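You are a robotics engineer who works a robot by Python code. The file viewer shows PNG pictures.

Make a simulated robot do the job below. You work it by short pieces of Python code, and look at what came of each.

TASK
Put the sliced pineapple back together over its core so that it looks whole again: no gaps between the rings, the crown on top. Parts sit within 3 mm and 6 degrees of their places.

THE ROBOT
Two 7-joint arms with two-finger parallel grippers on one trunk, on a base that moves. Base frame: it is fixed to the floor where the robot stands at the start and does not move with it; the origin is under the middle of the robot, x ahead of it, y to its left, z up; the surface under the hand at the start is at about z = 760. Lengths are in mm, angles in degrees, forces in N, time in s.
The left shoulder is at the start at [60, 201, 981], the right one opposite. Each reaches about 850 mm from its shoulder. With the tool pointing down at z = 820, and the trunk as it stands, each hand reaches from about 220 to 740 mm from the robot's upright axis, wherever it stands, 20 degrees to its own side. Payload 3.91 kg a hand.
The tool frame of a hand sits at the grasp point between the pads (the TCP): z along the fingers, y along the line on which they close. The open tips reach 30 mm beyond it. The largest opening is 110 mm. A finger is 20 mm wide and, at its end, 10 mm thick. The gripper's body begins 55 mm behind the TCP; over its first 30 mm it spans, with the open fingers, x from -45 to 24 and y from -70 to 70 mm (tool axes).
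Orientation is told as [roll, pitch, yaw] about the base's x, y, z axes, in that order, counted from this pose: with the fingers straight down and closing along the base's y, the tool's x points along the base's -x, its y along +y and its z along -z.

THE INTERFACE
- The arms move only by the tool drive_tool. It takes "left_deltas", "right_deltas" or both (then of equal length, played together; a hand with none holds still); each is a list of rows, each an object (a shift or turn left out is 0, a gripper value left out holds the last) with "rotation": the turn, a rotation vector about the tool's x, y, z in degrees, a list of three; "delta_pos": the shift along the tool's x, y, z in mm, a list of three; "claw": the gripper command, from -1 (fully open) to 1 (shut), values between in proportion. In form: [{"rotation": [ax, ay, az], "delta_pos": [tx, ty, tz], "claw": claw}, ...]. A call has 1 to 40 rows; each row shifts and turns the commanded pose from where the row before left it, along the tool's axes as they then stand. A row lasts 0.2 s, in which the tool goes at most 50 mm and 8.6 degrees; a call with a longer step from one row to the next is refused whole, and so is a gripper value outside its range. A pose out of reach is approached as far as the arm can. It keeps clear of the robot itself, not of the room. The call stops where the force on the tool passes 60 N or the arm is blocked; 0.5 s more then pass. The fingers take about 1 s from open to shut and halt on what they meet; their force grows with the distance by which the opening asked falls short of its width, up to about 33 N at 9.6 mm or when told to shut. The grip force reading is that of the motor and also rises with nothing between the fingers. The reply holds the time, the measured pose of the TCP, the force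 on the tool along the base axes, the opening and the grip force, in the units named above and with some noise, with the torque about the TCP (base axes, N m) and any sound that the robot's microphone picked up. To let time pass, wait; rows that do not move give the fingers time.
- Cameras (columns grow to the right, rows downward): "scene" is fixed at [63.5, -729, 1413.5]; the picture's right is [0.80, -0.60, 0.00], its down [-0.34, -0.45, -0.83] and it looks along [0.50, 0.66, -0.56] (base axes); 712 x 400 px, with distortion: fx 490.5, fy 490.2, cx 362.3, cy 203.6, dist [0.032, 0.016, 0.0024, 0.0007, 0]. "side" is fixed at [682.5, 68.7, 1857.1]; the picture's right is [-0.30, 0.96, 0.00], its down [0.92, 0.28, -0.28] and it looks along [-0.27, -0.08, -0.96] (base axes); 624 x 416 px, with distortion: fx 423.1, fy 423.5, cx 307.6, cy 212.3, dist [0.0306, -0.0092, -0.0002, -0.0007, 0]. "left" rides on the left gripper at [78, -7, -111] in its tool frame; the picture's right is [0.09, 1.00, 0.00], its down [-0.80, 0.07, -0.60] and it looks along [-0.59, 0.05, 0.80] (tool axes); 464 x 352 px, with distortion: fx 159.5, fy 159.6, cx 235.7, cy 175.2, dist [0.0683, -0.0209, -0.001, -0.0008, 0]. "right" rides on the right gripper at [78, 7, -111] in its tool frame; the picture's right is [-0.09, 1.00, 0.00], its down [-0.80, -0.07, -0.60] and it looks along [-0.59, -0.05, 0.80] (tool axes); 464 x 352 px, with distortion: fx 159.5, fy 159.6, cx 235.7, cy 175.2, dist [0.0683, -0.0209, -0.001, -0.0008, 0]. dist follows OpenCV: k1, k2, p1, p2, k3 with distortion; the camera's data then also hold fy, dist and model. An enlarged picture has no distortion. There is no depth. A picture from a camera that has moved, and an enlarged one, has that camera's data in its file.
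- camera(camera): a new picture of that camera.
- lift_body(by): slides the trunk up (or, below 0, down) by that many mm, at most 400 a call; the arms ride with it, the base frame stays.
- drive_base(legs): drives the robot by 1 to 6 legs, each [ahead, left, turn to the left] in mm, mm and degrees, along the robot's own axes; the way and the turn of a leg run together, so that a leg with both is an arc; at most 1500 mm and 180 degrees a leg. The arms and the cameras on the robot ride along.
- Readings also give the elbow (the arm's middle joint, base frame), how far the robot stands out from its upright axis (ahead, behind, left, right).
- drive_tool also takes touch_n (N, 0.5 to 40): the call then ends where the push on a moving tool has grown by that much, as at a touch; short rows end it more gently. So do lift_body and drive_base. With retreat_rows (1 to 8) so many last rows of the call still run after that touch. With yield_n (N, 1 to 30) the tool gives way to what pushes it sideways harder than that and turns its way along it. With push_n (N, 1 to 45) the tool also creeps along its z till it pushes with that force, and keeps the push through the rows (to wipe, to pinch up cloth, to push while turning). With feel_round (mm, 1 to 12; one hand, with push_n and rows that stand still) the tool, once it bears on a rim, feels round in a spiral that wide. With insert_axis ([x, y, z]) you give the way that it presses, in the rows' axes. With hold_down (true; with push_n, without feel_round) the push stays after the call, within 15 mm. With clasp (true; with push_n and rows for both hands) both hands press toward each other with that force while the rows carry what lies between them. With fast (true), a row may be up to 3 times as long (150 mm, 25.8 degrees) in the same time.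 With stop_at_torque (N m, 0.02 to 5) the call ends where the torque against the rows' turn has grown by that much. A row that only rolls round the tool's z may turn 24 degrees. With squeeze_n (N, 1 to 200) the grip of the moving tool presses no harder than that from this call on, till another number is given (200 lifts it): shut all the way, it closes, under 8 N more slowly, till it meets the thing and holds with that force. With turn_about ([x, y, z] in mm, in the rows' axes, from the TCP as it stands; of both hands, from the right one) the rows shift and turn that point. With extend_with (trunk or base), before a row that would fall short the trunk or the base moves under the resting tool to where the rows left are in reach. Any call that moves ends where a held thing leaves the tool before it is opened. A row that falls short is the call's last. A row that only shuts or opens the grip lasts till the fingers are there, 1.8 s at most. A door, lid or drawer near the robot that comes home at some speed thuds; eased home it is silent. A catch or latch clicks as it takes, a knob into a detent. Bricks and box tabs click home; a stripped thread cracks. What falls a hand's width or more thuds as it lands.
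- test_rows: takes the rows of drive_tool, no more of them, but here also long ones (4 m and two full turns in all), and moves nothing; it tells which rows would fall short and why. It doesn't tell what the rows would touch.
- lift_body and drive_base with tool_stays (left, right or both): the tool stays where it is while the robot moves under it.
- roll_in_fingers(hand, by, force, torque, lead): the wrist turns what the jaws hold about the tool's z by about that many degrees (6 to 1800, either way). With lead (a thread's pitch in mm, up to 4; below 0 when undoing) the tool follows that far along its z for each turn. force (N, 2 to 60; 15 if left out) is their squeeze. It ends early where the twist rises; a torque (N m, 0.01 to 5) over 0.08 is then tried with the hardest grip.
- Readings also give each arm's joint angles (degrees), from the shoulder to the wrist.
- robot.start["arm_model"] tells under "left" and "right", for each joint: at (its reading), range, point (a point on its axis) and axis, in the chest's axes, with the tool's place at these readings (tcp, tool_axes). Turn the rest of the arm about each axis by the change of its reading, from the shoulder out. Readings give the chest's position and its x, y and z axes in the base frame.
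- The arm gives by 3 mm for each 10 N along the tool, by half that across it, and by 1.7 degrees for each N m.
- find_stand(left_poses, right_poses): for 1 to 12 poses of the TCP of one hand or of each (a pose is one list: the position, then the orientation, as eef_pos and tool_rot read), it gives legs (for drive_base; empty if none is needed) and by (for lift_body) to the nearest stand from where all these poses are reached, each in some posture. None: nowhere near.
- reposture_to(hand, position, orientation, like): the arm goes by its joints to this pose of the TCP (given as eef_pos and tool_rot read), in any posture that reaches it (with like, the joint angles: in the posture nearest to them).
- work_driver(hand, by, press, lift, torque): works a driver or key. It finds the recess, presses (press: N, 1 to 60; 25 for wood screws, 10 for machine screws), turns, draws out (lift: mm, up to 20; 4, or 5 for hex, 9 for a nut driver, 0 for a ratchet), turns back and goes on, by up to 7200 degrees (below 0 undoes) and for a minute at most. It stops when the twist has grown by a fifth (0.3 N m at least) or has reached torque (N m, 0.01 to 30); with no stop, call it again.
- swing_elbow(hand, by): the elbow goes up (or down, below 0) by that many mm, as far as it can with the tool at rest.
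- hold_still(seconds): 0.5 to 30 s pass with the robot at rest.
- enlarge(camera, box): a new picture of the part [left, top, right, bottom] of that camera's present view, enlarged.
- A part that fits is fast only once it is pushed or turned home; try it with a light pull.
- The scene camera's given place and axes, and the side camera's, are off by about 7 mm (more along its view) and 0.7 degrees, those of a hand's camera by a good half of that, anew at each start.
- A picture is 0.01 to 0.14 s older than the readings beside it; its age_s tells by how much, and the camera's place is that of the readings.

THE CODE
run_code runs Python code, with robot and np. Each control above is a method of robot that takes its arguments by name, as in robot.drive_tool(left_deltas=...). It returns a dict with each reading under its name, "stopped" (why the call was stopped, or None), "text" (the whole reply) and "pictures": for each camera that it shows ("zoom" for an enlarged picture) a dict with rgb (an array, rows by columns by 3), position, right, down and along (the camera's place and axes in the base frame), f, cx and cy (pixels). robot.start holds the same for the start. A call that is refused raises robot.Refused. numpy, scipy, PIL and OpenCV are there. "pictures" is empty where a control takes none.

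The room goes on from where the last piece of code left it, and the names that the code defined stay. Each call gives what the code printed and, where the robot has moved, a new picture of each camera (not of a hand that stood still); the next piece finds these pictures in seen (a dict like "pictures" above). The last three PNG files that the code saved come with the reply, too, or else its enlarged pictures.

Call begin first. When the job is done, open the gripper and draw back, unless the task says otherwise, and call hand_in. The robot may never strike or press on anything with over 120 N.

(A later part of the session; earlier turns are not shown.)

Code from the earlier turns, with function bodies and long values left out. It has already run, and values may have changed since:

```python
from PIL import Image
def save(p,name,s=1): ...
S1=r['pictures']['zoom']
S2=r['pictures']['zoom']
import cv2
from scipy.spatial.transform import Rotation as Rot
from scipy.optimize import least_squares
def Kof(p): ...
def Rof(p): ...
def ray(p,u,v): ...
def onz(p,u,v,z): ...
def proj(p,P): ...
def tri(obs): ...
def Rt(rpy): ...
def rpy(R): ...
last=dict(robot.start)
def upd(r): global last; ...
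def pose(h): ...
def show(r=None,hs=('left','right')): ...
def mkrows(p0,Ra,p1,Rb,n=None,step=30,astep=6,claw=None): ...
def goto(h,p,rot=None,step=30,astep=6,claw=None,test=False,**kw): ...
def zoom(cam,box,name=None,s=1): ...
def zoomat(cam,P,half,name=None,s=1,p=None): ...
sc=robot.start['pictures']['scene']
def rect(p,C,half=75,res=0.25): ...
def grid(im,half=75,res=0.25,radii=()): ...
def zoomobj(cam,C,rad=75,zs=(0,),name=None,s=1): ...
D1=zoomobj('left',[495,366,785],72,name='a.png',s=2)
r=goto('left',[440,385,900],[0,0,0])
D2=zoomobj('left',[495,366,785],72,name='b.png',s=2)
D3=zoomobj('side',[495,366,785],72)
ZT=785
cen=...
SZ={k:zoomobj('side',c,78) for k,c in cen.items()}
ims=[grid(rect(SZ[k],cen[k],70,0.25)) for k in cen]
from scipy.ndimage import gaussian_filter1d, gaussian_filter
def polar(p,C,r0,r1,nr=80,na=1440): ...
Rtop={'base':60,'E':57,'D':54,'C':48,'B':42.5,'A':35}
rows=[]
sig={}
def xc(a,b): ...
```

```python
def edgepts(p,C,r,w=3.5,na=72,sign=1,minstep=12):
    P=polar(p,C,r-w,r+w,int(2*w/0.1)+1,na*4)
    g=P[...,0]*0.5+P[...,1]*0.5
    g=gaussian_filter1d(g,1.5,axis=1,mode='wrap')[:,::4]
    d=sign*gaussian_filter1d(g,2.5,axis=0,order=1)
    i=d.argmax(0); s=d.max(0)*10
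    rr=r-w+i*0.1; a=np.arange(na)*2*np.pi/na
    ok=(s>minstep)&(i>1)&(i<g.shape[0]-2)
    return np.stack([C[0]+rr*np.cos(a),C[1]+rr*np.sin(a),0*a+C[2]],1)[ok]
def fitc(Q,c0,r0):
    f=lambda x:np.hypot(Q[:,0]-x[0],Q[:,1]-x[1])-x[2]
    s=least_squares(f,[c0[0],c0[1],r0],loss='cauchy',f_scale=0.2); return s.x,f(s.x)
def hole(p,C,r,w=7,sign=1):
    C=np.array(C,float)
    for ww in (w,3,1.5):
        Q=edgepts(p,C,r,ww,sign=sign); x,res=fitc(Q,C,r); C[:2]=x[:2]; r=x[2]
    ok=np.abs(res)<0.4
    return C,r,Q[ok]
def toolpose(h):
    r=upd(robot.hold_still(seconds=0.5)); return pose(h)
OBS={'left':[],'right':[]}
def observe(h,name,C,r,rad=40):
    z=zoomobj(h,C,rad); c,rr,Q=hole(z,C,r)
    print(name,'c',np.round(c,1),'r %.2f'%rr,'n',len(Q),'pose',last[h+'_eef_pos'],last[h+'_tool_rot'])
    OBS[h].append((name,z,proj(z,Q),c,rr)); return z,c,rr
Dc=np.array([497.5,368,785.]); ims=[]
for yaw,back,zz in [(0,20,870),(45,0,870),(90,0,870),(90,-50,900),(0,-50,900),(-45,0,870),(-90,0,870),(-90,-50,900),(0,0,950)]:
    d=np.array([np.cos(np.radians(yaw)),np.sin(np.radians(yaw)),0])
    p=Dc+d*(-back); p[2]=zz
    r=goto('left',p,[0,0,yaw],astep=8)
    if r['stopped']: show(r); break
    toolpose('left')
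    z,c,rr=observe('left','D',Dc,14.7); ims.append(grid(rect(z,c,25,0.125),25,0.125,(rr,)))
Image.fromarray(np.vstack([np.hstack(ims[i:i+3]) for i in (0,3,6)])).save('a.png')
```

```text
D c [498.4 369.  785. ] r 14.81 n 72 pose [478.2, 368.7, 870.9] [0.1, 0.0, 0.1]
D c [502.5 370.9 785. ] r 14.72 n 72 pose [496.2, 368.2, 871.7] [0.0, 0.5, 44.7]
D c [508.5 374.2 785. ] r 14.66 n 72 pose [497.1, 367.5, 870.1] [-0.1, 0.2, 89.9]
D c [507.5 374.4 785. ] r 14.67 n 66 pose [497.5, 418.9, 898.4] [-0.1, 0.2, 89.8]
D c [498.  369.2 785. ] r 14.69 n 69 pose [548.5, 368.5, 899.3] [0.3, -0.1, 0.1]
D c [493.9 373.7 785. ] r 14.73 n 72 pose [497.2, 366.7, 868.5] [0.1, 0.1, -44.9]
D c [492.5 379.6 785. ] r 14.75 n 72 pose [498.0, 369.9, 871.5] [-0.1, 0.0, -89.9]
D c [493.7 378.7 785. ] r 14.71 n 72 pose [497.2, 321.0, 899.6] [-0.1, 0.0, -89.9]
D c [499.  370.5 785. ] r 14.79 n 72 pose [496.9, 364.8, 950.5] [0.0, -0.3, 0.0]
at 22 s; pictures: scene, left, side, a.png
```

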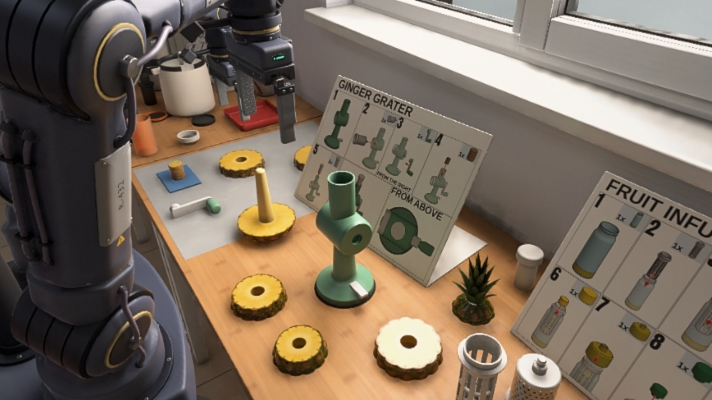

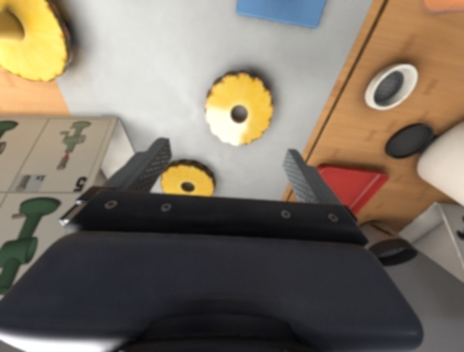

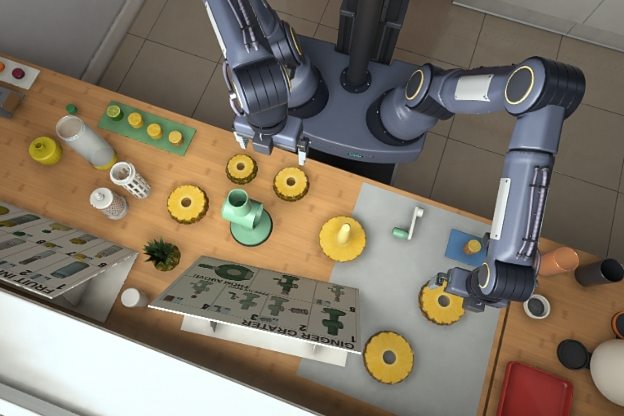

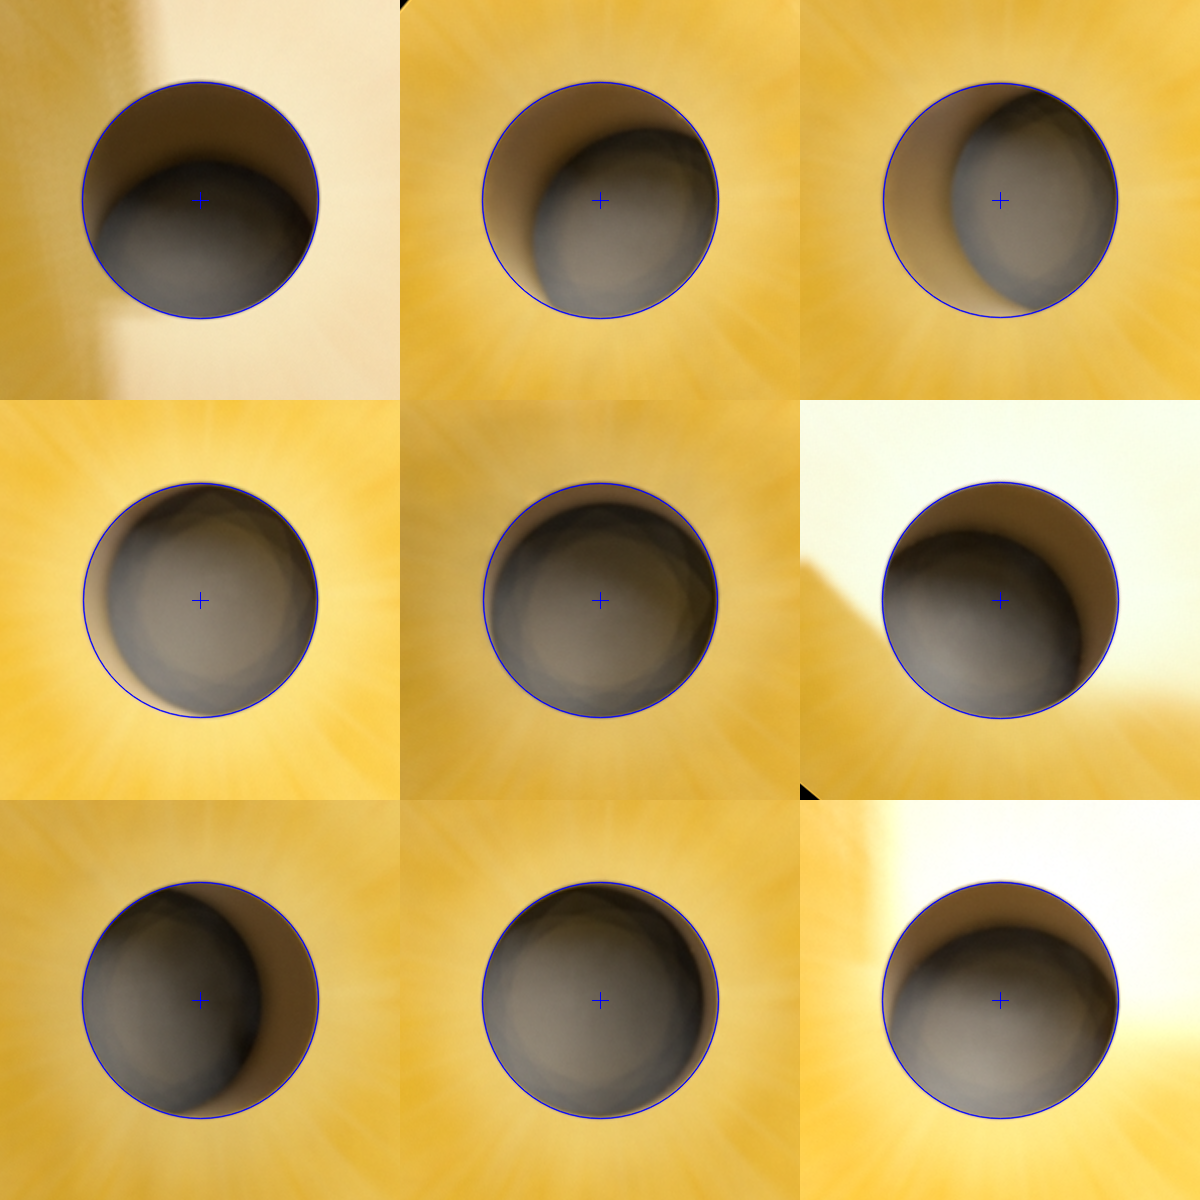

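```python
CAL={'left':np.zeros(6),'right':np.zeros(6)}
def corr(p,x):
    q=dict(p); R=Rof(p)
    q['position']=np.array(p['position'],float)+R.T@x[:3]
    R2=Rot.from_rotvec(x[3:],degrees=True).as_matrix()@R
    q['right'],q['down'],q['along']=R2; return q
def backz(p,uv,z):
    K,d=Kof(p); x=cv2.undistortPoints(np.asarray(uv,float)[:,None],K,d)[:,0]
    w=np.c_[x,np.ones(len(x))]@Rof(p); o=np.array(p['position'],float)
    return o+w*((z-o[2])/w[:,2])[:,None]
def bundle(h,zfix={}):
    names=sorted(set(o[0] for o in OBS[h])); x0=list(CAL[h])
    for n in names:
        o=[o for o in OBS[h] if o[0]==n][0]; x0+=list(o[3])+[o[4]]
    def f(x,pr=False):
        res=[]
        for n,z,uv,c,rr in OBS[h]:
            k=6+4*names.index(n); q=corr(z,x[:6]); Q=backz(q,uv,x[k+2])
            A=np.c_[2*(Q[:,:2]-x[k:k+2]),np.ones(len(Q))]; s=np.linalg.lstsq(A,((Q[:,:2]-x[k:k+2])**2).sum(1),rcond=None)[0]
            e=[s[0],s[1],np.sqrt(s[2]+s[0]**2+s[1]**2)-x[k+3]]
            if pr: print(n,np.round(e,2).tolist())
            res+=[e[0]/0.4,e[1]/0.4,e[2]/0.08]
        res+=list(x[:3]/4)+list(x[3:6]/0.45)
        for n,zv in zfix.items(): res.append((x[6+4*names.index(n)+2]-zv)/0.4)
        return np.array(res)
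    s=least_squares(f,x0); f(s.x,True)
    sd_=np.sqrt(np.diag(np.linalg.inv(s.jac.T@s.jac)))
    print('cal',np.round(s.x[:6],2).tolist(),'sd',np.round(sd_[:6],2).tolist())
    out={}
    for i,n in enumerate(names): out[n]=s.x[6+4*i:10+4*i]; print(n,np.round(out[n],2).tolist(),np.round(sd_[6+4*i:10+4*i],2).tolist())
    CAL[h]=s.x[:6]; return out
for rot,p in [([0,-30,0],[440,375,880]),([-25,0,0],[500,425,880]),([25,0,0],[500,330,900]),([0,20,0],[560,375,880])]:
    r=goto('left',p,rot,astep=8)
    if r['stopped']: show(r); break
    toolpose('left'); z,c,rr=observe('left','D',[499,371,785],14.7)
out=bundle('left')
```

```text
D c [493.2 369.7 785. ] r 14.49 n 72 pose [439.4, 373.6, 881.5] [0.0, -30.0, -0.2]
D c [498.3 371.9 785. ] r 14.92 n 72 pose [502.4, 423.9, 878.8] [-25.0, 0.2, 0.2]
D c [496.7 368.  785. ] r 14.49 n 72 pose [498.7, 332.6, 899.7] [25.1, 0.0, -0.3]
D c [499.1 369.7 785. ] r 14.76 n 65 pose [559.1, 374.8, 878.7] [0.1, 20.0, 0.0]
D [0.74, -0.71, 0.08]
D [-1.07, 0.94, -0.02]
D [1.0, 0.03, -0.06]
D [0.21, -0.17, -0.03]
D [-0.18, -0.71, -0.02]
D [0.49, 0.03, 0.01]
D [-0.71, 0.02, 0.03]
D [0.32, -0.45, 0.01]
D [0.78, 0.24, 0.04]
D [-0.45, -0.21, -0.1]
D [-0.49, 0.53, 0.04]
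D [-0.05, 0.72, -0.02]
D [-0.6, -0.26, 0.03]
cal [8.23, 1.38, 5.06, -0.36, 0.3, 0.22] sd [0.97, 0.84, 1.06, 0.21, 0.25, 0.22]
D [500.37, 376.92, 780.25, 14.78] [0.15, 0.15, 0.41, 0.07]
at 30 s; pictures: scene, left, side, 080_zoom.png, 084_zoom.png, 088_zoom.png
```

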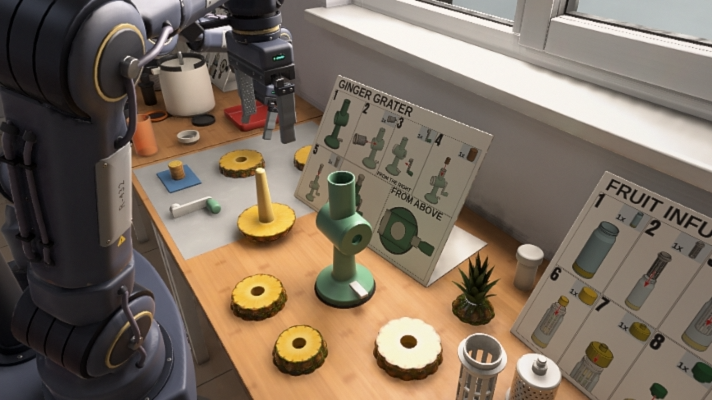

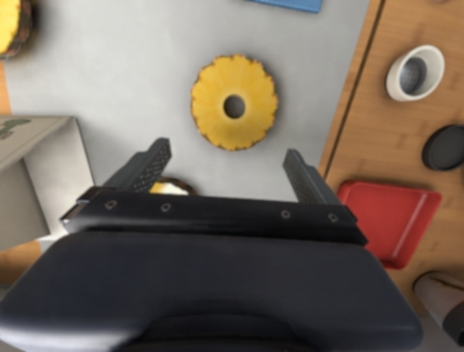

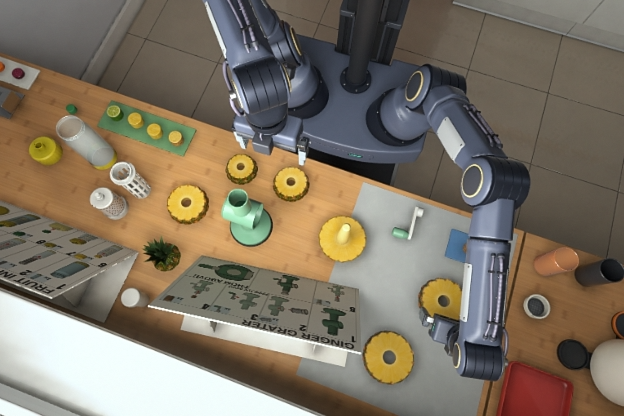

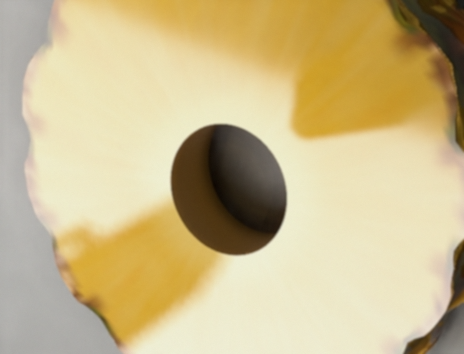

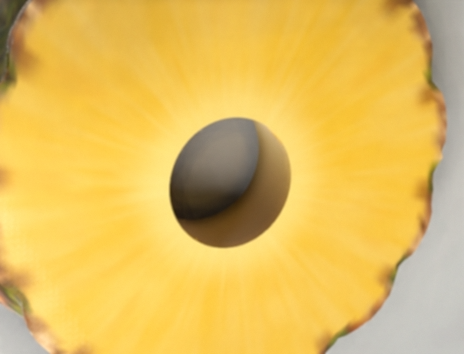

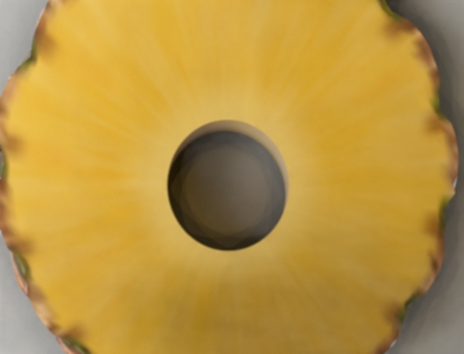

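```python
def claw(h,c,n=1,**kw):
    return upd(robot.drive_tool(**{h+'_deltas':[{'claw':float(c)}]*n},**kw))
def cw(w): return 1-2*w/110.
r=goto('left',[535,377,850],[0,0,0],claw=1); show(r,['left'])
r=goto('left',[535,377,822],[0,0,0]); show(r,['left'])
r=goto('left',[535,377,800],[0,0,0],step=1.5,touch_n=3); show(r,['left']); print(r['text'])
r=upd(robot.hold_still(seconds=0.6)); show(r,['left'])
zf=zoomobj('scene',[535,377,830],60,zs=(-60,60),name='a.png',s=1.5)
r=goto('left',[535,377,850],[0,0,0]); r=goto('left',[600,390,850],[0,0,0]); r=goto('left',[600,390,797],[0,0,0])
r=goto('left',[600,390,775],[0,0,0],step=1.5,touch_n=3); show(r,['left'])
r=upd(robot.hold_still(seconds=0.6)); show(r,['left'])
r=goto('left',[600,390,870],[0,0,0],claw=-1)
```

```text
t 31.6 stopped None
  left [535.9, 376.2, 851.4] [-0.3, -0.1, 0.0] F [0.2, 0.2, -0.8] T [0.02, -0.02, 0.01] w 0.0 g 25.3
t 32.2 stopped None
  left [534.0, 376.9, 822.3] [0.3, 0.2, 0.0] F [-0.5, 0.1, 0.4] T [0.0, 0.03, 0.01] w 0.0 g 25.2
t 34.6 stopped stopped in row 10 (left hand): the force on the tool changed by as much as was asked; the commanded pose now lies on the row's line, as far along as the tool got
  left [536.2, 377.4, 812.3] [0.1, -0.2, 0.0] F [0.3, 0.8, 0.9] T [0.02, -0.01, 0.03] w 0.0 g 25.6
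time_s: 34.6
left_eef_pos: [536.2, 377.4, 812.3]
left_tool_rot: [0.1, -0.2, 0.0]
left_wrist_force: [0.3, 0.8, 0.9]
left_wrist_torque: [0.02, -0.01, 0.03]
left_gripper_width: 0.0
left_gripper_force: 25.6
left_joint angles: [15.1, 42.2, -4.3, 77.8, -19.7, 55.0, -7.5]
left_elbow: [282.2, 344.6, 1196.1]
right_eef_pos: [366.0, -92.5, 1118.9]
right_tool_rot: [-0.1, 0.0, 0.0]
right_wrist_force: [-0.8, 0.1, -0.6]
right_wrist_torque: [-0.01, -0.01, 0.01]
right_gripper_width: 110.2
right_gripper_force: 0.1
right_joint angles: [-28.7, 11.3, 8.6, 86.9, -17.6, 94.3, 37.9]
right_elbow: [116.7, -285.9, 1300.7]
left joints allow a turn about the tool's z of: [180.0, -220.0]
trunk travel left (down, up): [-424.0, 166.0]
robot x, y, heading: [1.1, -1.4, -0.0]
stands out: [582.0, 287.0, 433.0, 361.0]
chest position: [2.3, 0.9, 980.9]
chest axes: [[1.0, 0.0, -0.0018], [0.0, 1.0, -0.0006], [0.0018, 0.0006, 1.0]]
stopped in row 10 (left hand): the force on the tool changed by as much as was asked; the commanded pose now lies on the row's line, as far along as the tool got
t 35.2 stopped None
  left [536.2, 377.4, 812.3] [0.1, -0.2, 0.0] F [0.6, 0.7, 1.0] T [0.03, -0.03, -0.05] w 0.0 g 25.8
t 40.0 stopped stopped in row 8 (left hand): the force on the tool changed by as much as was asked; the commanded pose now lies on the row's line, as far along as the tool got
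  left [599.3, 390.0, 790.5] [0.1, -0.1, 0.0] F [1.2, -0.5, 0.1] T [-0.02, -0.01, 0.01] w 0.0 g 25.5
t 40.6 stopped None
  left [599.1, 390.1, 790.5] [0.1, -0.1, 0.0] F [0.2, -0.4, 0.5] T [-0.05, 0.01, 0.02] w 0.0 g 25.4
at 42 s; pictures: scene, left, side, a.png
```

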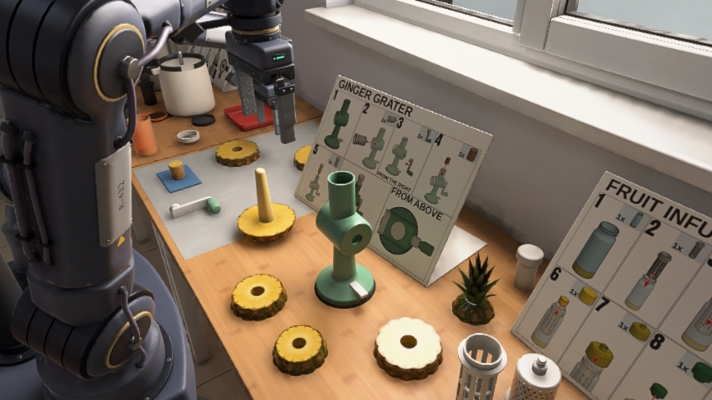

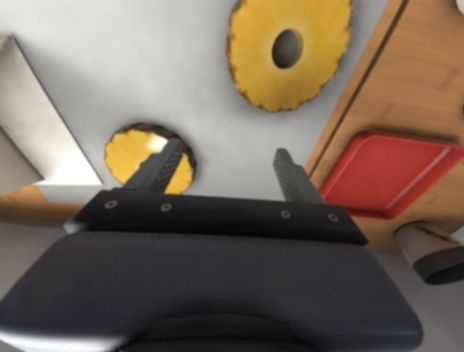

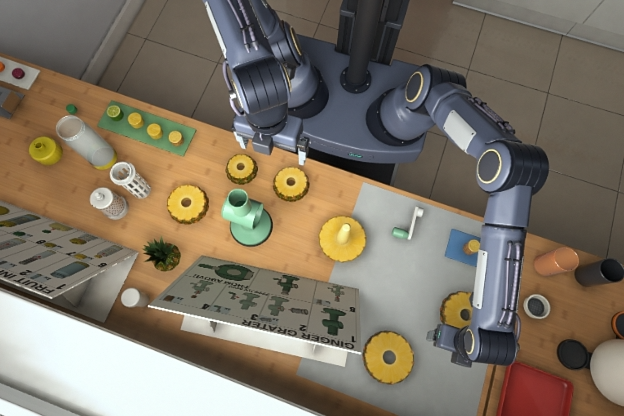

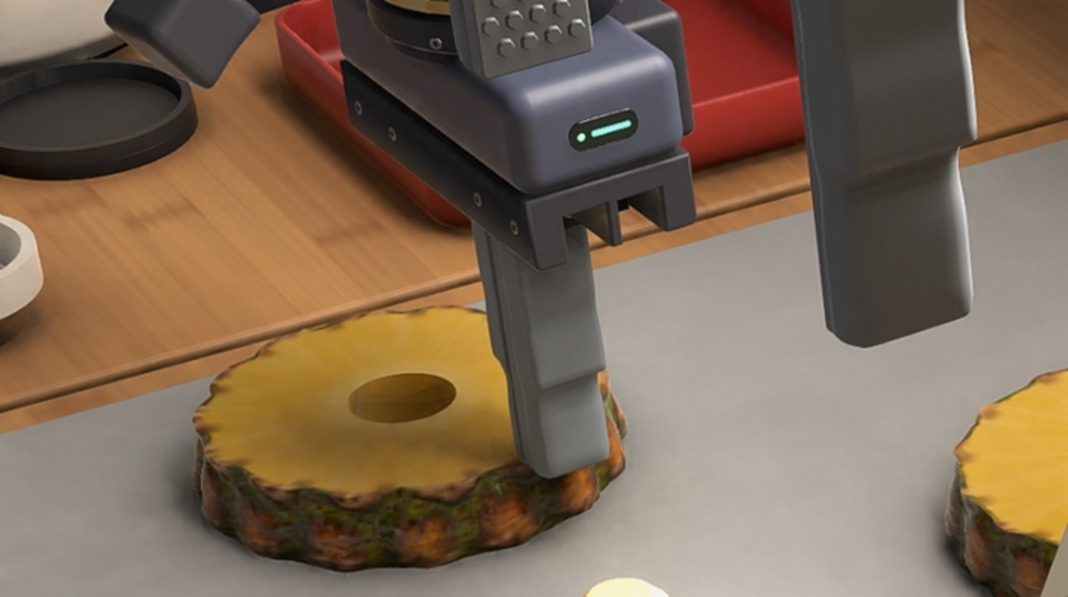

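```python
print('ring at time of the zoom', onz(zf,403/1.5,397/1.5,785))
def look(h,C,r,rad=40,w=7):
    z=corr(zoomobj(h,C,rad),CAL[h]); c,rr,Q=hole(z,C,r,w)
    print('c',np.round(c,1),'r %.2f'%rr,'n',len(Q)); return z,c,rr
claw('left',-1)
p=corr(robot.camera(camera='left')['pictures']['left'],CAL['left'])
Dc=onz(p,288,48,780.5); print(Dc)
z,Dc,rr=look('left',Dc,14.7)
r=goto('left',[690,310,890],[0,0,0]); show(r,['left']); toolpose('left')
z,Ec,rr=look('left',[671,279,780.5],15.9,rad=75)
Image.fromarray(grid(rect(z,Ec),radii=(rr,60))).save('a.png')
```

```text
ring at time of the zoom [510.9 427.7 785. ]
[517.2 438.  780.5]
c [518.4 437.8 780.5] r 14.73 n 72
t 43.7 stopped None
  left [690.4, 309.1, 890.5] [-0.1, -0.1, -0.3] F [-0.1, -0.2, 0.3] T [0.01, -0.03, 0.0] w 109.6 g 0.1
c [671.  277.5 780.5] r 15.91 n 72
at 44 s; pictures: scene, left, side, a.png
```

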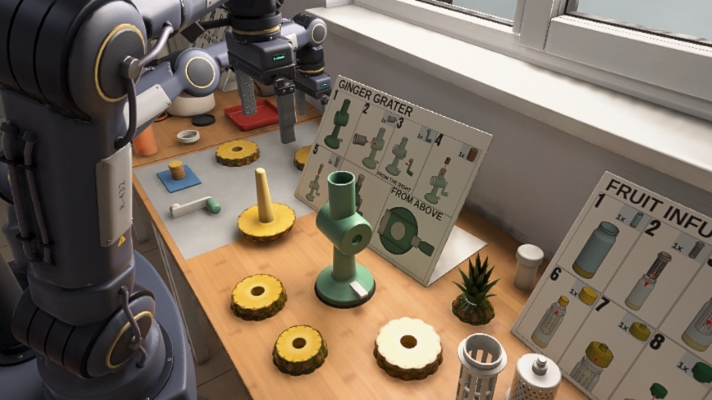

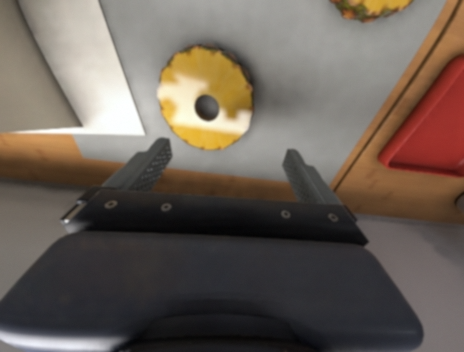

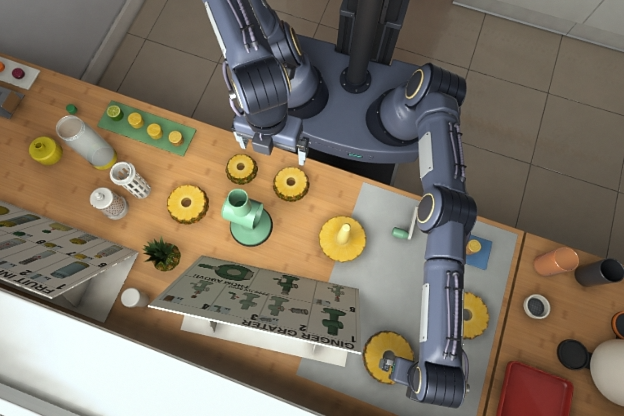

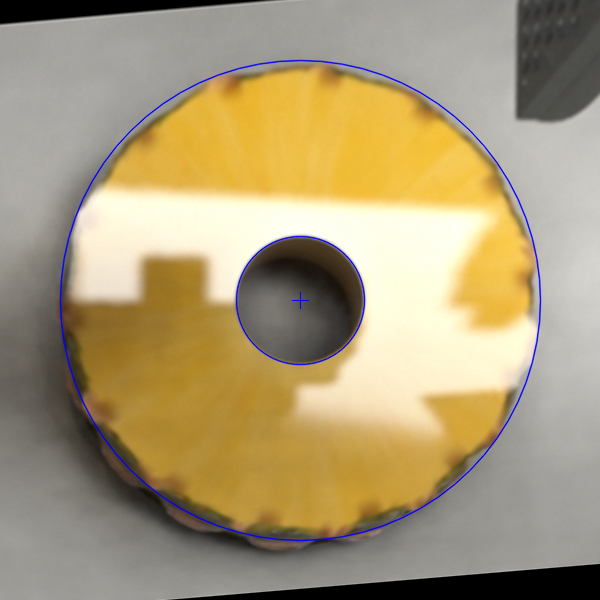

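```python
def fine(h,p,rot=None,tol=0.6,n=3):
    for i in range(n):
        upd(robot.hold_still(seconds=0.5))
        p0,Ra=pose(h); Rb=Ra if rot is None else (Rt(rot) if np.ndim(rot)==1 else rot)
        e=np.array(p)-p0; ea=np.linalg.norm(Rot.from_matrix(Ra.T@Rb).as_rotvec(degrees=True))
        if np.linalg.norm(e)<tol and ea<0.4: break
        upd(robot.drive_tool(**{h+'_deltas':mkrows(p0,Ra,p0+0.7*e,Rb,n=1)}))
    return last
def clasp_poses(C,phi,dist,ztip,tilt=10):
    # dist: from the ring's axis to the fingers' inner tip corner, along u ; ztip: height of that corner
    u=np.array([np.cos(np.radians(phi)),np.sin(np.radians(phi)),0]); out={}
    for h,s,yaw in (('right',-1,phi),('left',1,phi-180)):
        R=Rt([0,-tilt,yaw]); corner=np.array([C[0],C[1],ztip])+s*dist*u
        out[h]=(corner-R@np.array([-10,0,30.]),R)
    return out
for nm,C,zt in (('stage',[495,285],768),('stage up',[495,285],935),('core up',[425,93],935),('core',[425,93],795)):
    cp=clasp_poses(C,45,57,zt)
    print(nm,{h:(np.round(v[0],1),np.round(rpy(v[1]),1),np.round(v[1][:,2],2)) for h,v in cp.items()})
    r=robot.find_stand(left_poses=[list(map(float,cp['left'][0]))+list(map(float,rpy(cp['left'][1])))],right_poses=[list(map(float,cp['right'][0]))+list(map(float,rpy(cp['right'][1])))])
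    print(r['text'])
G=Ec+[0,36.8,0]
r=goto('left',[G[0],G[1],830],[0,0,0],claw=cw(64)); fine('left',[G[0],G[1],830],[0,0,0]); show(None,['left'])
z,Ec2,rr=look('left',Ec,15.9,rad=75); save(z,'a.png',2)
```

```text
stage {'right': (array([444. , 234. , 795.8]), array([  0., -10.,  45.]), array([ 0.1,  0.1, -1. ])), 'left': (array([546. , 336. , 795.8]), array([  -0.,  -10., -135.]), array([-0.1, -0.1, -1. ]))}
legs: [[0.0, 75.0, 0.0]]
by: 0.0
stage up {'right': (array([444. , 234. , 962.8]), array([  0., -10.,  45.]), array([ 0.1,  0.1, -1. ])), 'left': (array([546. , 336. , 962.8]), array([  -0.,  -10., -135.]), array([-0.1, -0.1, -1. ]))}
legs: [[75.0, 75.0, 0.0]]
by: 100.0
core up {'right': (array([374. ,  42. , 962.8]), array([  0., -10.,  45.]), array([ 0.1,  0.1, -1. ])), 'left': (array([476. , 144. , 962.8]), array([  -0.,  -10., -135.]), array([-0.1, -0.1, -1. ]))}
legs: []
by: 0.0
core {'right': (array([374. ,  42. , 822.8]), array([  0., -10.,  45.]), array([ 0.1,  0.1, -1. ])), 'left': (array([476. , 144. , 822.8]), array([  -0.,  -10., -135.]), array([-0.1, -0.1, -1. ]))}
legs: []
by: 0.0
t 48.1 stopped None
  left [670.0, 314.8, 830.7] [0.2, 0.3, -0.1] F [0.9, -0.3, -0.5] T [0.02, 0.0, 0.02] w 64.4 g 0.0
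c [670.1 278.8 780.5] r 15.85 n 58
at 48 s; pictures: scene, left, side, a.png
```

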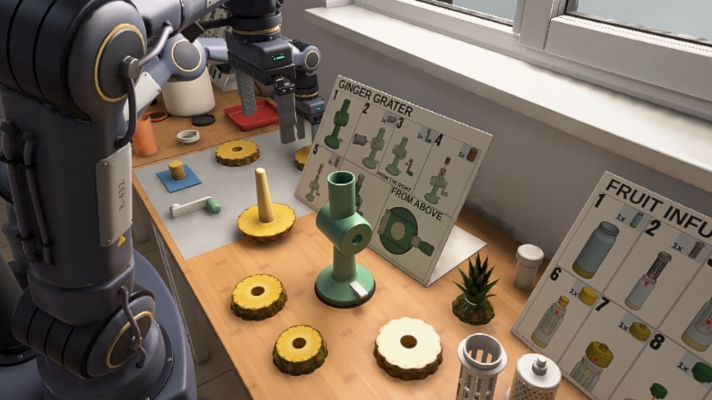

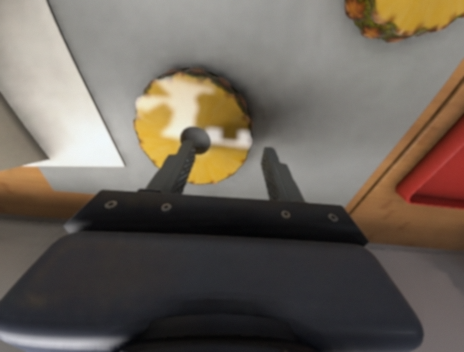

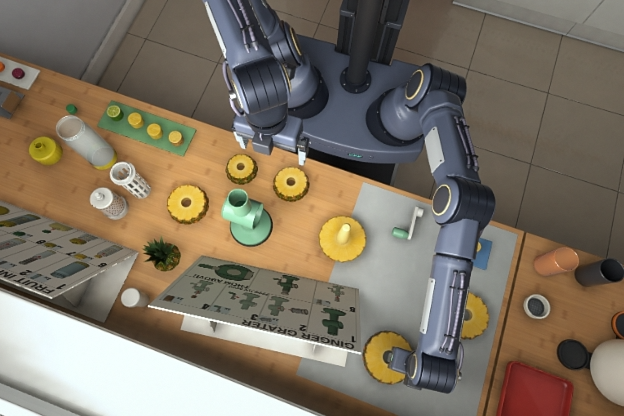

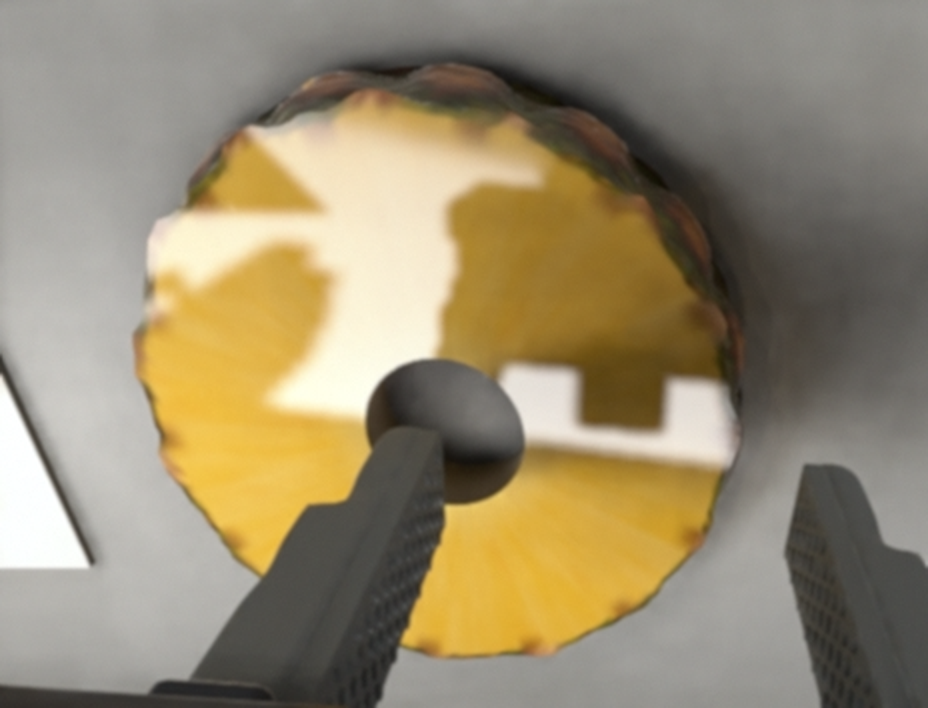

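```python
def pl(v): return list(map(float,v[0]))+list(map(float,rpy(v[1])))
print('leg',onz(sc,203,358,0))
for C in ([495,285],[480,250],[470,240],[300,70]):
  for phi in (45,70,90):
    cps=[clasp_poses(C,phi,57,zt) for zt in (768,930)]+[clasp_poses([425,93],phi,57,zt) for zt in (930,795)]
    r=robot.find_stand(left_poses=[pl(c['left']) for c in cps],right_poses=[pl(c['right']) for c in cps])
    print(C,phi,r['text'].replace('\n',' '))
p=robot.camera(camera='side')['pictures']['side']
im=rect(p,[450,150,765],450,1.0); 
for x in range(0,901,100):
    cv2.line(im,(0,900-x),(900,900-x),(0,0,255),1); cv2.putText(im,str(x),(2,898-x),0,0.5,(255,0,0),1)
for y in range(-300,601,100):
    cv2.line(im,(600-y,0),(600-y,900),(0,0,255),1); cv2.putText(im,str(y),(602-y,15),0,0.5,(255,0,0),1)
Image.fromarray(im).save('a.png')
```

```text
leg [300.  504.1   0. ]
[495, 285] 45 legs: [[75.0, 75.0, 0.0]] by: 100.0
[495, 285] 70 legs: [[75.0, 0.0, 0.0]] by: 100.0
[495, 285] 90 legs: [[75.0, 75.0, 0.0]] by: 100.0
[480, 250] 45 legs: [] by: 100.0
[480, 250] 70 legs: [[0.0, 75.0, 0.0]] by: 0.0
[480, 250] 90 legs: [[0.0, 75.0, 0.0]] by: 0.0
[470, 240] 45 legs: [] by: 100.0
[470, 240] 70 legs: [] by: 100.0
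[470, 240] 90 legs: [[0.0, 75.0, 0.0]] by: 0.0
[300, 70] 45 legs: [] by: 0.0
[300, 70] 70 legs: [] by: 0.0
[300, 70] 90 legs: [] by: 0.0
at 48 s; pictures: scene, side, a.png
```

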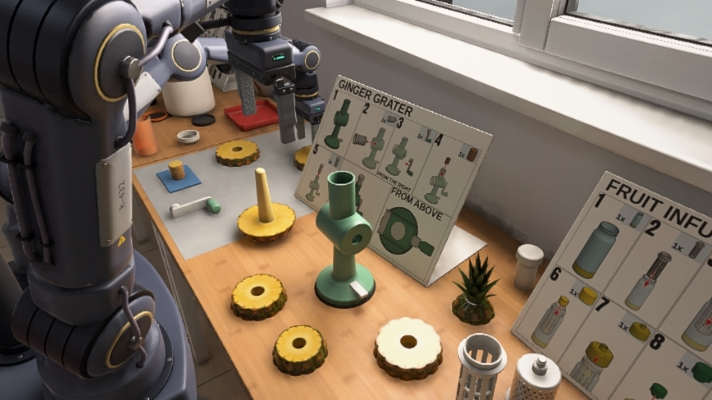

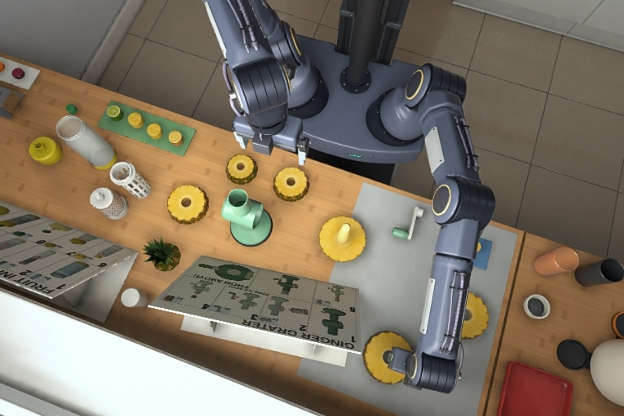

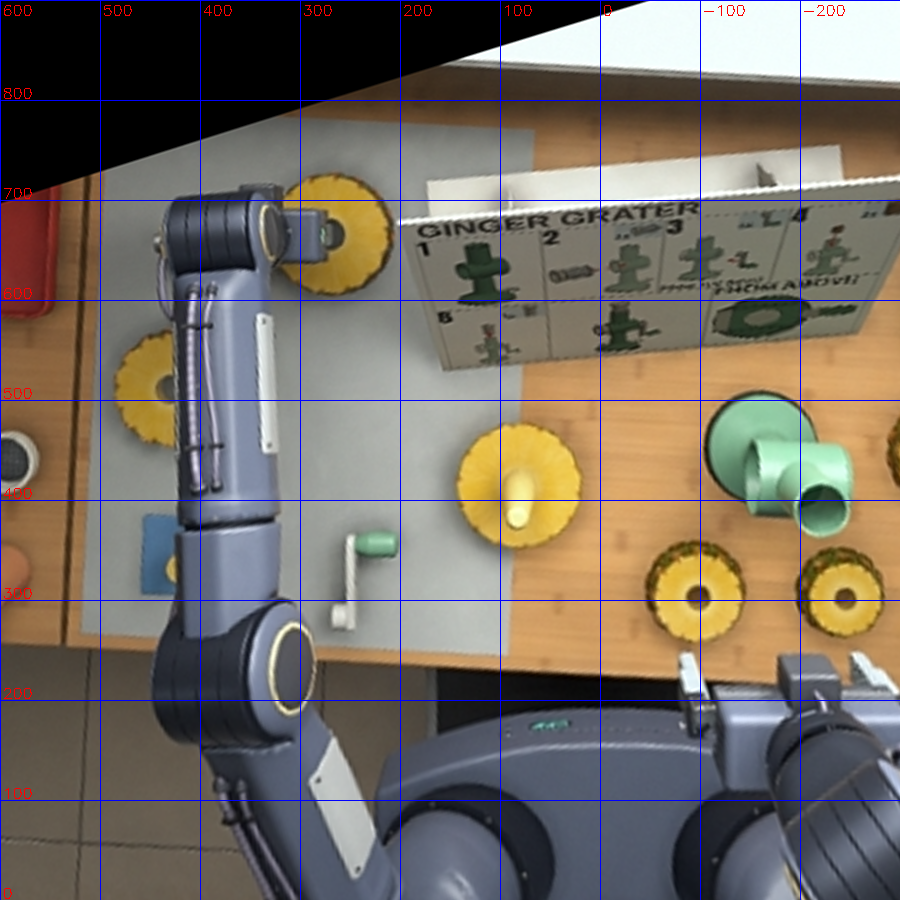

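```python
G=np.array([670.5,278.2+36.8,794.5])
r=goto('left',G,[0,0,0],step=4,touch_n=4); show(r,['left'])
if not r['stopped']:
    r=claw('left',1,squeeze_n=22); r=upd(robot.hold_still(seconds=0.6)); show(r,['left'])
    r=goto('left',G+[0,0,15],[0,0,0],step=5); r=upd(robot.hold_still(seconds=0.6)); show(r,['left'])
    zoomobj('left',[670,278,790],80,name='a.png',s=2)
```

```text
t 50.6 stopped None
  left [671.0, 314.0, 793.2] [-0.1, -0.1, -0.3] F [0.0, -0.3, 0.0] T [-0.03, 0.0, -0.01] w 64.4 g 0.0
t 53.1 stopped None
  left [671.0, 314.3, 793.0] [0.1, -0.2, -0.2] F [0.0, -1.0, 0.4] T [0.16, -0.01, 0.01] w 44.7 g 19.0
t 54.8 stopped None
  left [670.7, 317.6, 810.8] [0.2, 0.1, 0.5] F [0.1, 0.3, -2.7] T [0.06, 0.02, -0.01] w 44.5 g 18.4
at 55 s; pictures: scene, left, side, a.png
```

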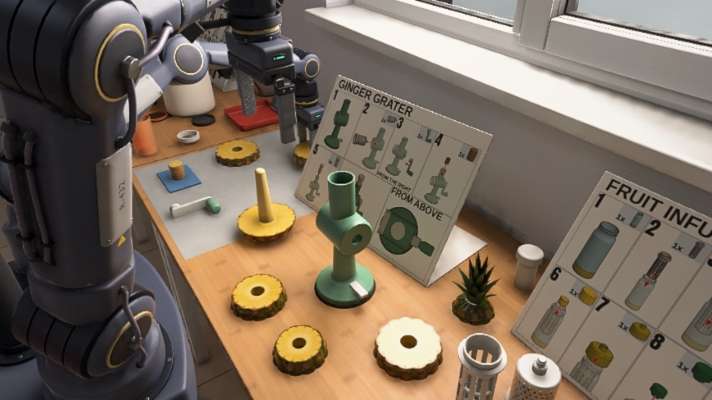

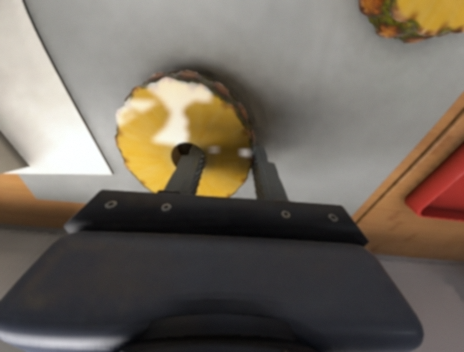

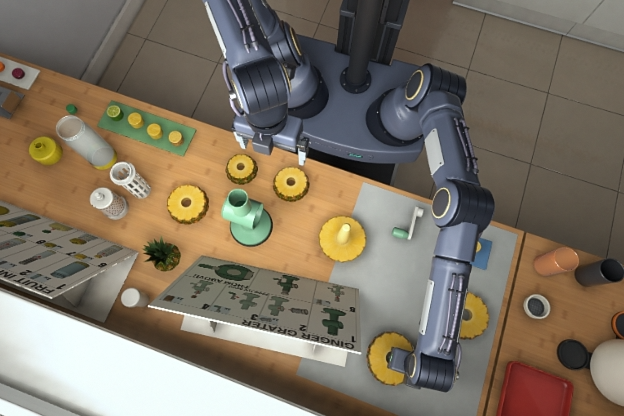

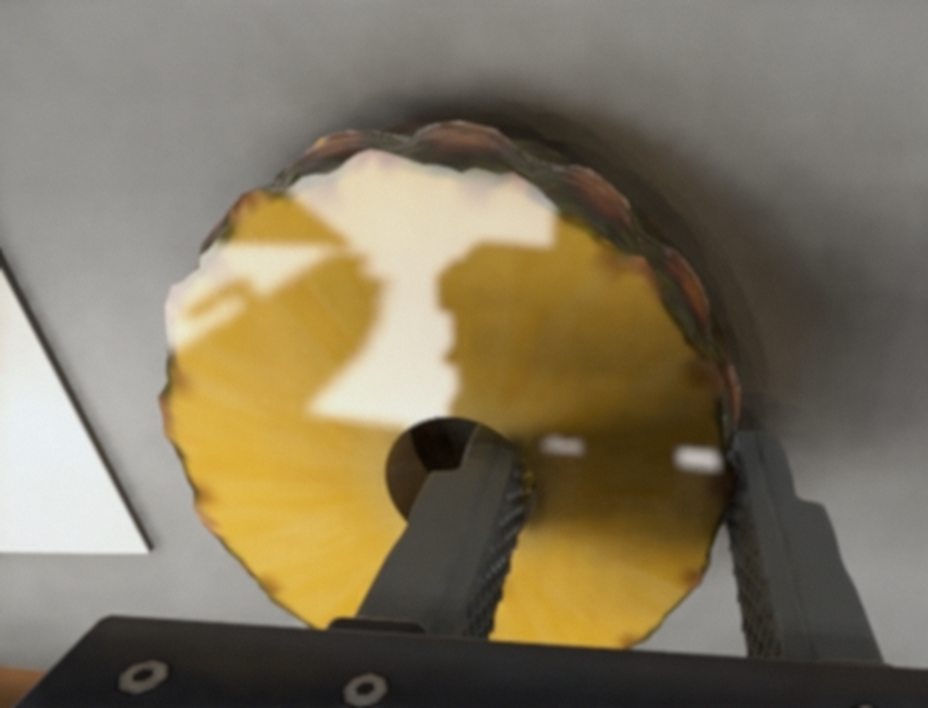

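```python
r=goto('left',[670,320,830],[0,0,0],step=10); show(r,['left'])
r=goto('left',[490,309,830],[0,0,0],step=20); show(r,['left'])
r=goto('left',[490,309,802],[0,0,0],step=8); show(r,['left'])
r=goto('left',[490,309,789],[0,0,0],step=1.5,touch_n=3); show(r,['left'])
r=upd(robot.hold_still(seconds=0.6)); show(r,['left'])
```

```text
t 55.8 stopped None
  left [670.5, 318.8, 830.6] [-0.3, 0.1, -0.2] F [-0.3, 0.2, -1.6] T [0.13, 0.01, -0.03] w 44.5 g 18.2
t 59.0 stopped None
  left [489.8, 310.3, 827.8] [0.0, -0.1, -0.2] F [0.3, 0.0, -2.2] T [0.07, -0.02, 0.01] w 44.5 g 18.8
t 60.3 stopped None
  left [490.5, 309.3, 803.7] [0.0, -0.1, -0.2] F [-0.1, -1.2, -2.4] T [0.11, 0.01, 0.02] w 44.5 g 18.2
t 62.3 stopped stopped in row 8 (left hand): the force on the tool changed by as much as was asked; the commanded pose now lies on the row's line, as far along as the tool got
  left [489.2, 309.1, 795.3] [0.2, -0.1, 0.3] F [0.1, 0.1, -0.4] T [0.03, 0.06, 0.02] w 44.3 g 18.4
t 62.9 stopped None
  left [489.2, 309.3, 795.3] [0.2, 0.0, 0.5] F [0.4, -0.7, -0.5] T [0.11, 0.01, 0.03] w 44.3 g 17.7
at 63 s; pictures: scene, left, side
```

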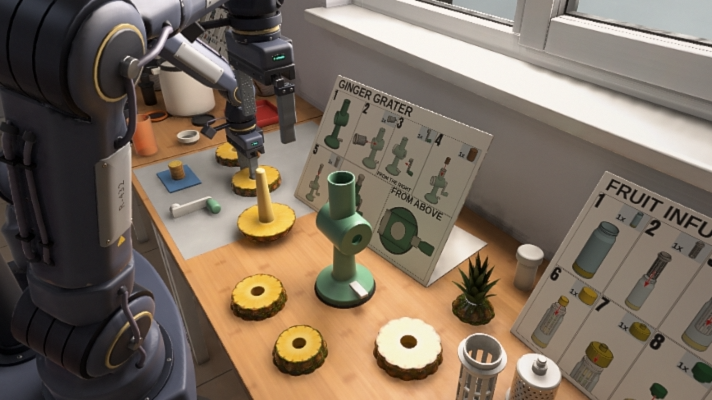

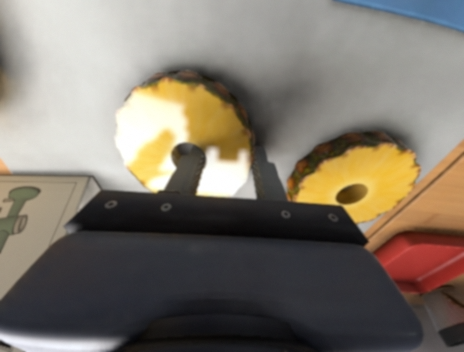

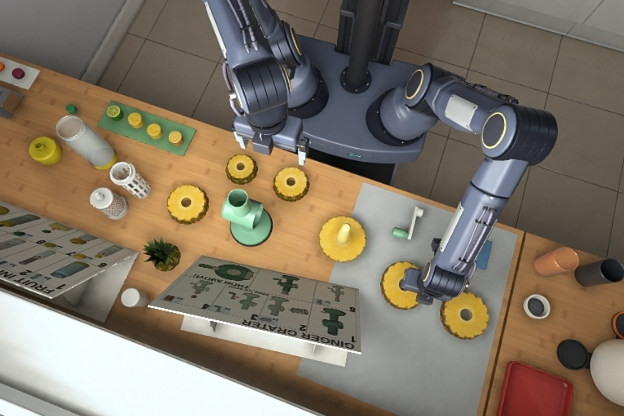

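```python
r=goto('left',pose('left')[0]+[0,0,-1.0],[0,0,0])
r=claw('left',cw(62)); r=upd(robot.hold_still(seconds=0.5)); show(r,['left'])
r=goto('left',[489.5,309,830],[0,0,0],step=6); show(r,['left'])
r=goto('left',[470,280,990],[0,0,0],claw=-1); show(r,['left'])
r=upd(robot.drive_base(legs=[[0,110,0]])); print(r['text'])
```

```text
t 64.7 stopped None
  left [489.1, 308.9, 794.9] [-0.3, 0.1, -0.4] F [-0.5, 0.1, -0.6] T [-0.02, 0.01, 0.03] w 62.3 g 0.0
t 66.4 stopped None
  left [490.0, 307.2, 829.5] [0.2, -0.2, 0.0] F [-0.9, 0.0, 0.5] T [0.03, -0.04, 0.02] w 62.3 g 0.1
t 68.1 stopped None
  left [469.8, 279.4, 989.5] [0.2, -0.3, 0.0] F [0.6, 0.9, 0.0] T [0.01, 0.01, -0.01] w 109.9 g 0.1
time_s: 69.7
left_eef_pos: [468.7, 391.4, 990.0]
left_tool_rot: [-0.1, 0.2, 0.3]
left_wrist_force: [0.2, 0.5, 0.0]
left_wrist_torque: [0.0, 0.04, 0.0]
left_gripper_width: 109.9
left_gripper_force: 0.1
left_joint angles: [-4.0, 19.0, -5.1, 87.9, -19.1, 73.9, 4.6]
left_elbow: [170.1, 414.3, 1282.6]
right_eef_pos: [366.0, 19.0, 1119.6]
right_tool_rot: [-0.2, 0.0, 0.1]
right_wrist_force: [0.3, -0.2, -1.1]
right_wrist_torque: [-0.03, -0.04, 0.01]
right_gripper_width: 110.2
right_gripper_force: 0.0
right_joint angles: [-28.7, 11.4, 8.6, 86.8, -17.6, 94.3, 37.9]
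right_elbow: [117.9, -175.9, 1303.3]
trunk travel left (down, up): [-424.0, 166.0]
robot x, y, heading: [1.8, 113.5, 0.0]
stands out: [515.0, 287.0, 366.0, 361.0]
chest position: [1.8, 110.9, 980.3]
chest axes: [[1.0, 0.0025, -0.0016], [-0.0025, 1.0, -0.0006], [0.0016, 0.0006, 1.0]]
at 70 s; pictures: scene, right, left, side
```

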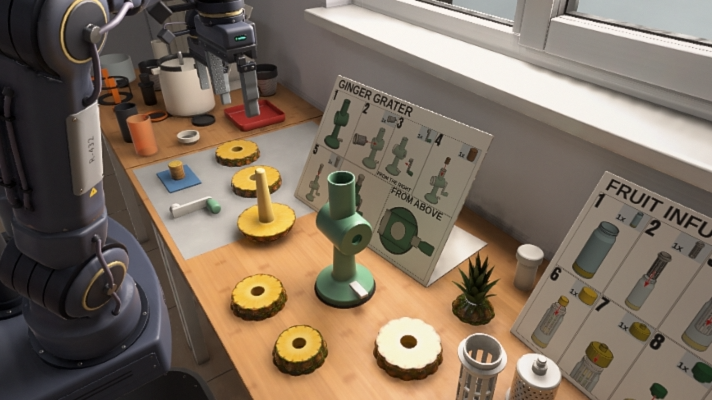

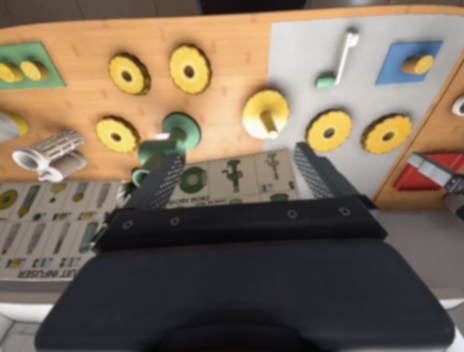

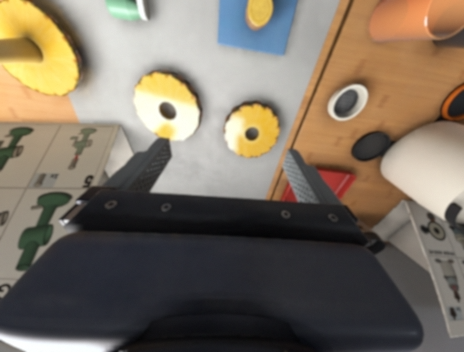

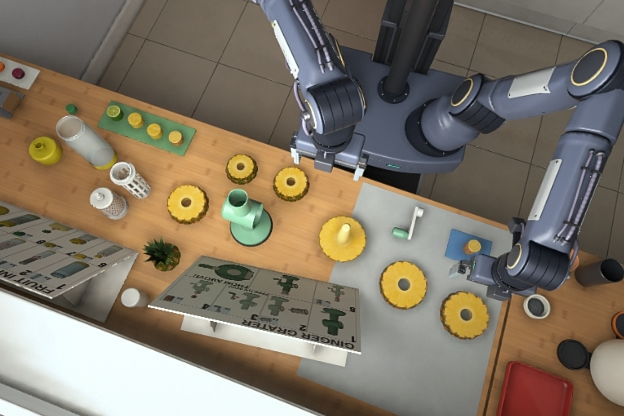

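```python
r=goto('right',[330,-60,1119],[0,0,0]); 
r=goto('left',[500,275,900],[0,0,0]); toolpose('left')
z,Ec,rr=look('left',[489.5,272,780.5],15.9)
r=goto('left',[500,275,965],[0,0,0]); r=goto('left',[495,93,965],[0,0,0]); toolpose('left'); show(None,['left'])
K1=corr(zoomobj('left',[425,93,785],75),CAL['left']); save(K1,'a.png',2)
r=goto('left',[400,93,965],[0,0,0]); toolpose('left'); show(None,['left'])
K2=corr(zoomobj('left',[425,93,785],66,zs=(0,60)),CAL['left']); save(K2,'b.png',2)
K2t=corr(zoomobj('left',[425,93,906],22),CAL['left']); save(K2t,'c.png',2)
```

```text
c [489.2 271.5 780.5] r 15.78 n 72
t 77.6 stopped None
  left [494.8, 93.6, 967.4] [-0.3, -0.1, 0.3] F [0.3, 0.2, -0.7] T [0.0, 0.0, -0.02] w 109.9 g 0.1
t 79.4 stopped None
  left [399.3, 92.9, 965.0] [0.0, 0.0, 0.2] F [-0.2, -0.8, 0.3] T [0.02, 0.01, 0.05] w 109.9 g 0.0
at 79 s; pictures: scene, right, left, side, a.png, b.png, c.png
```

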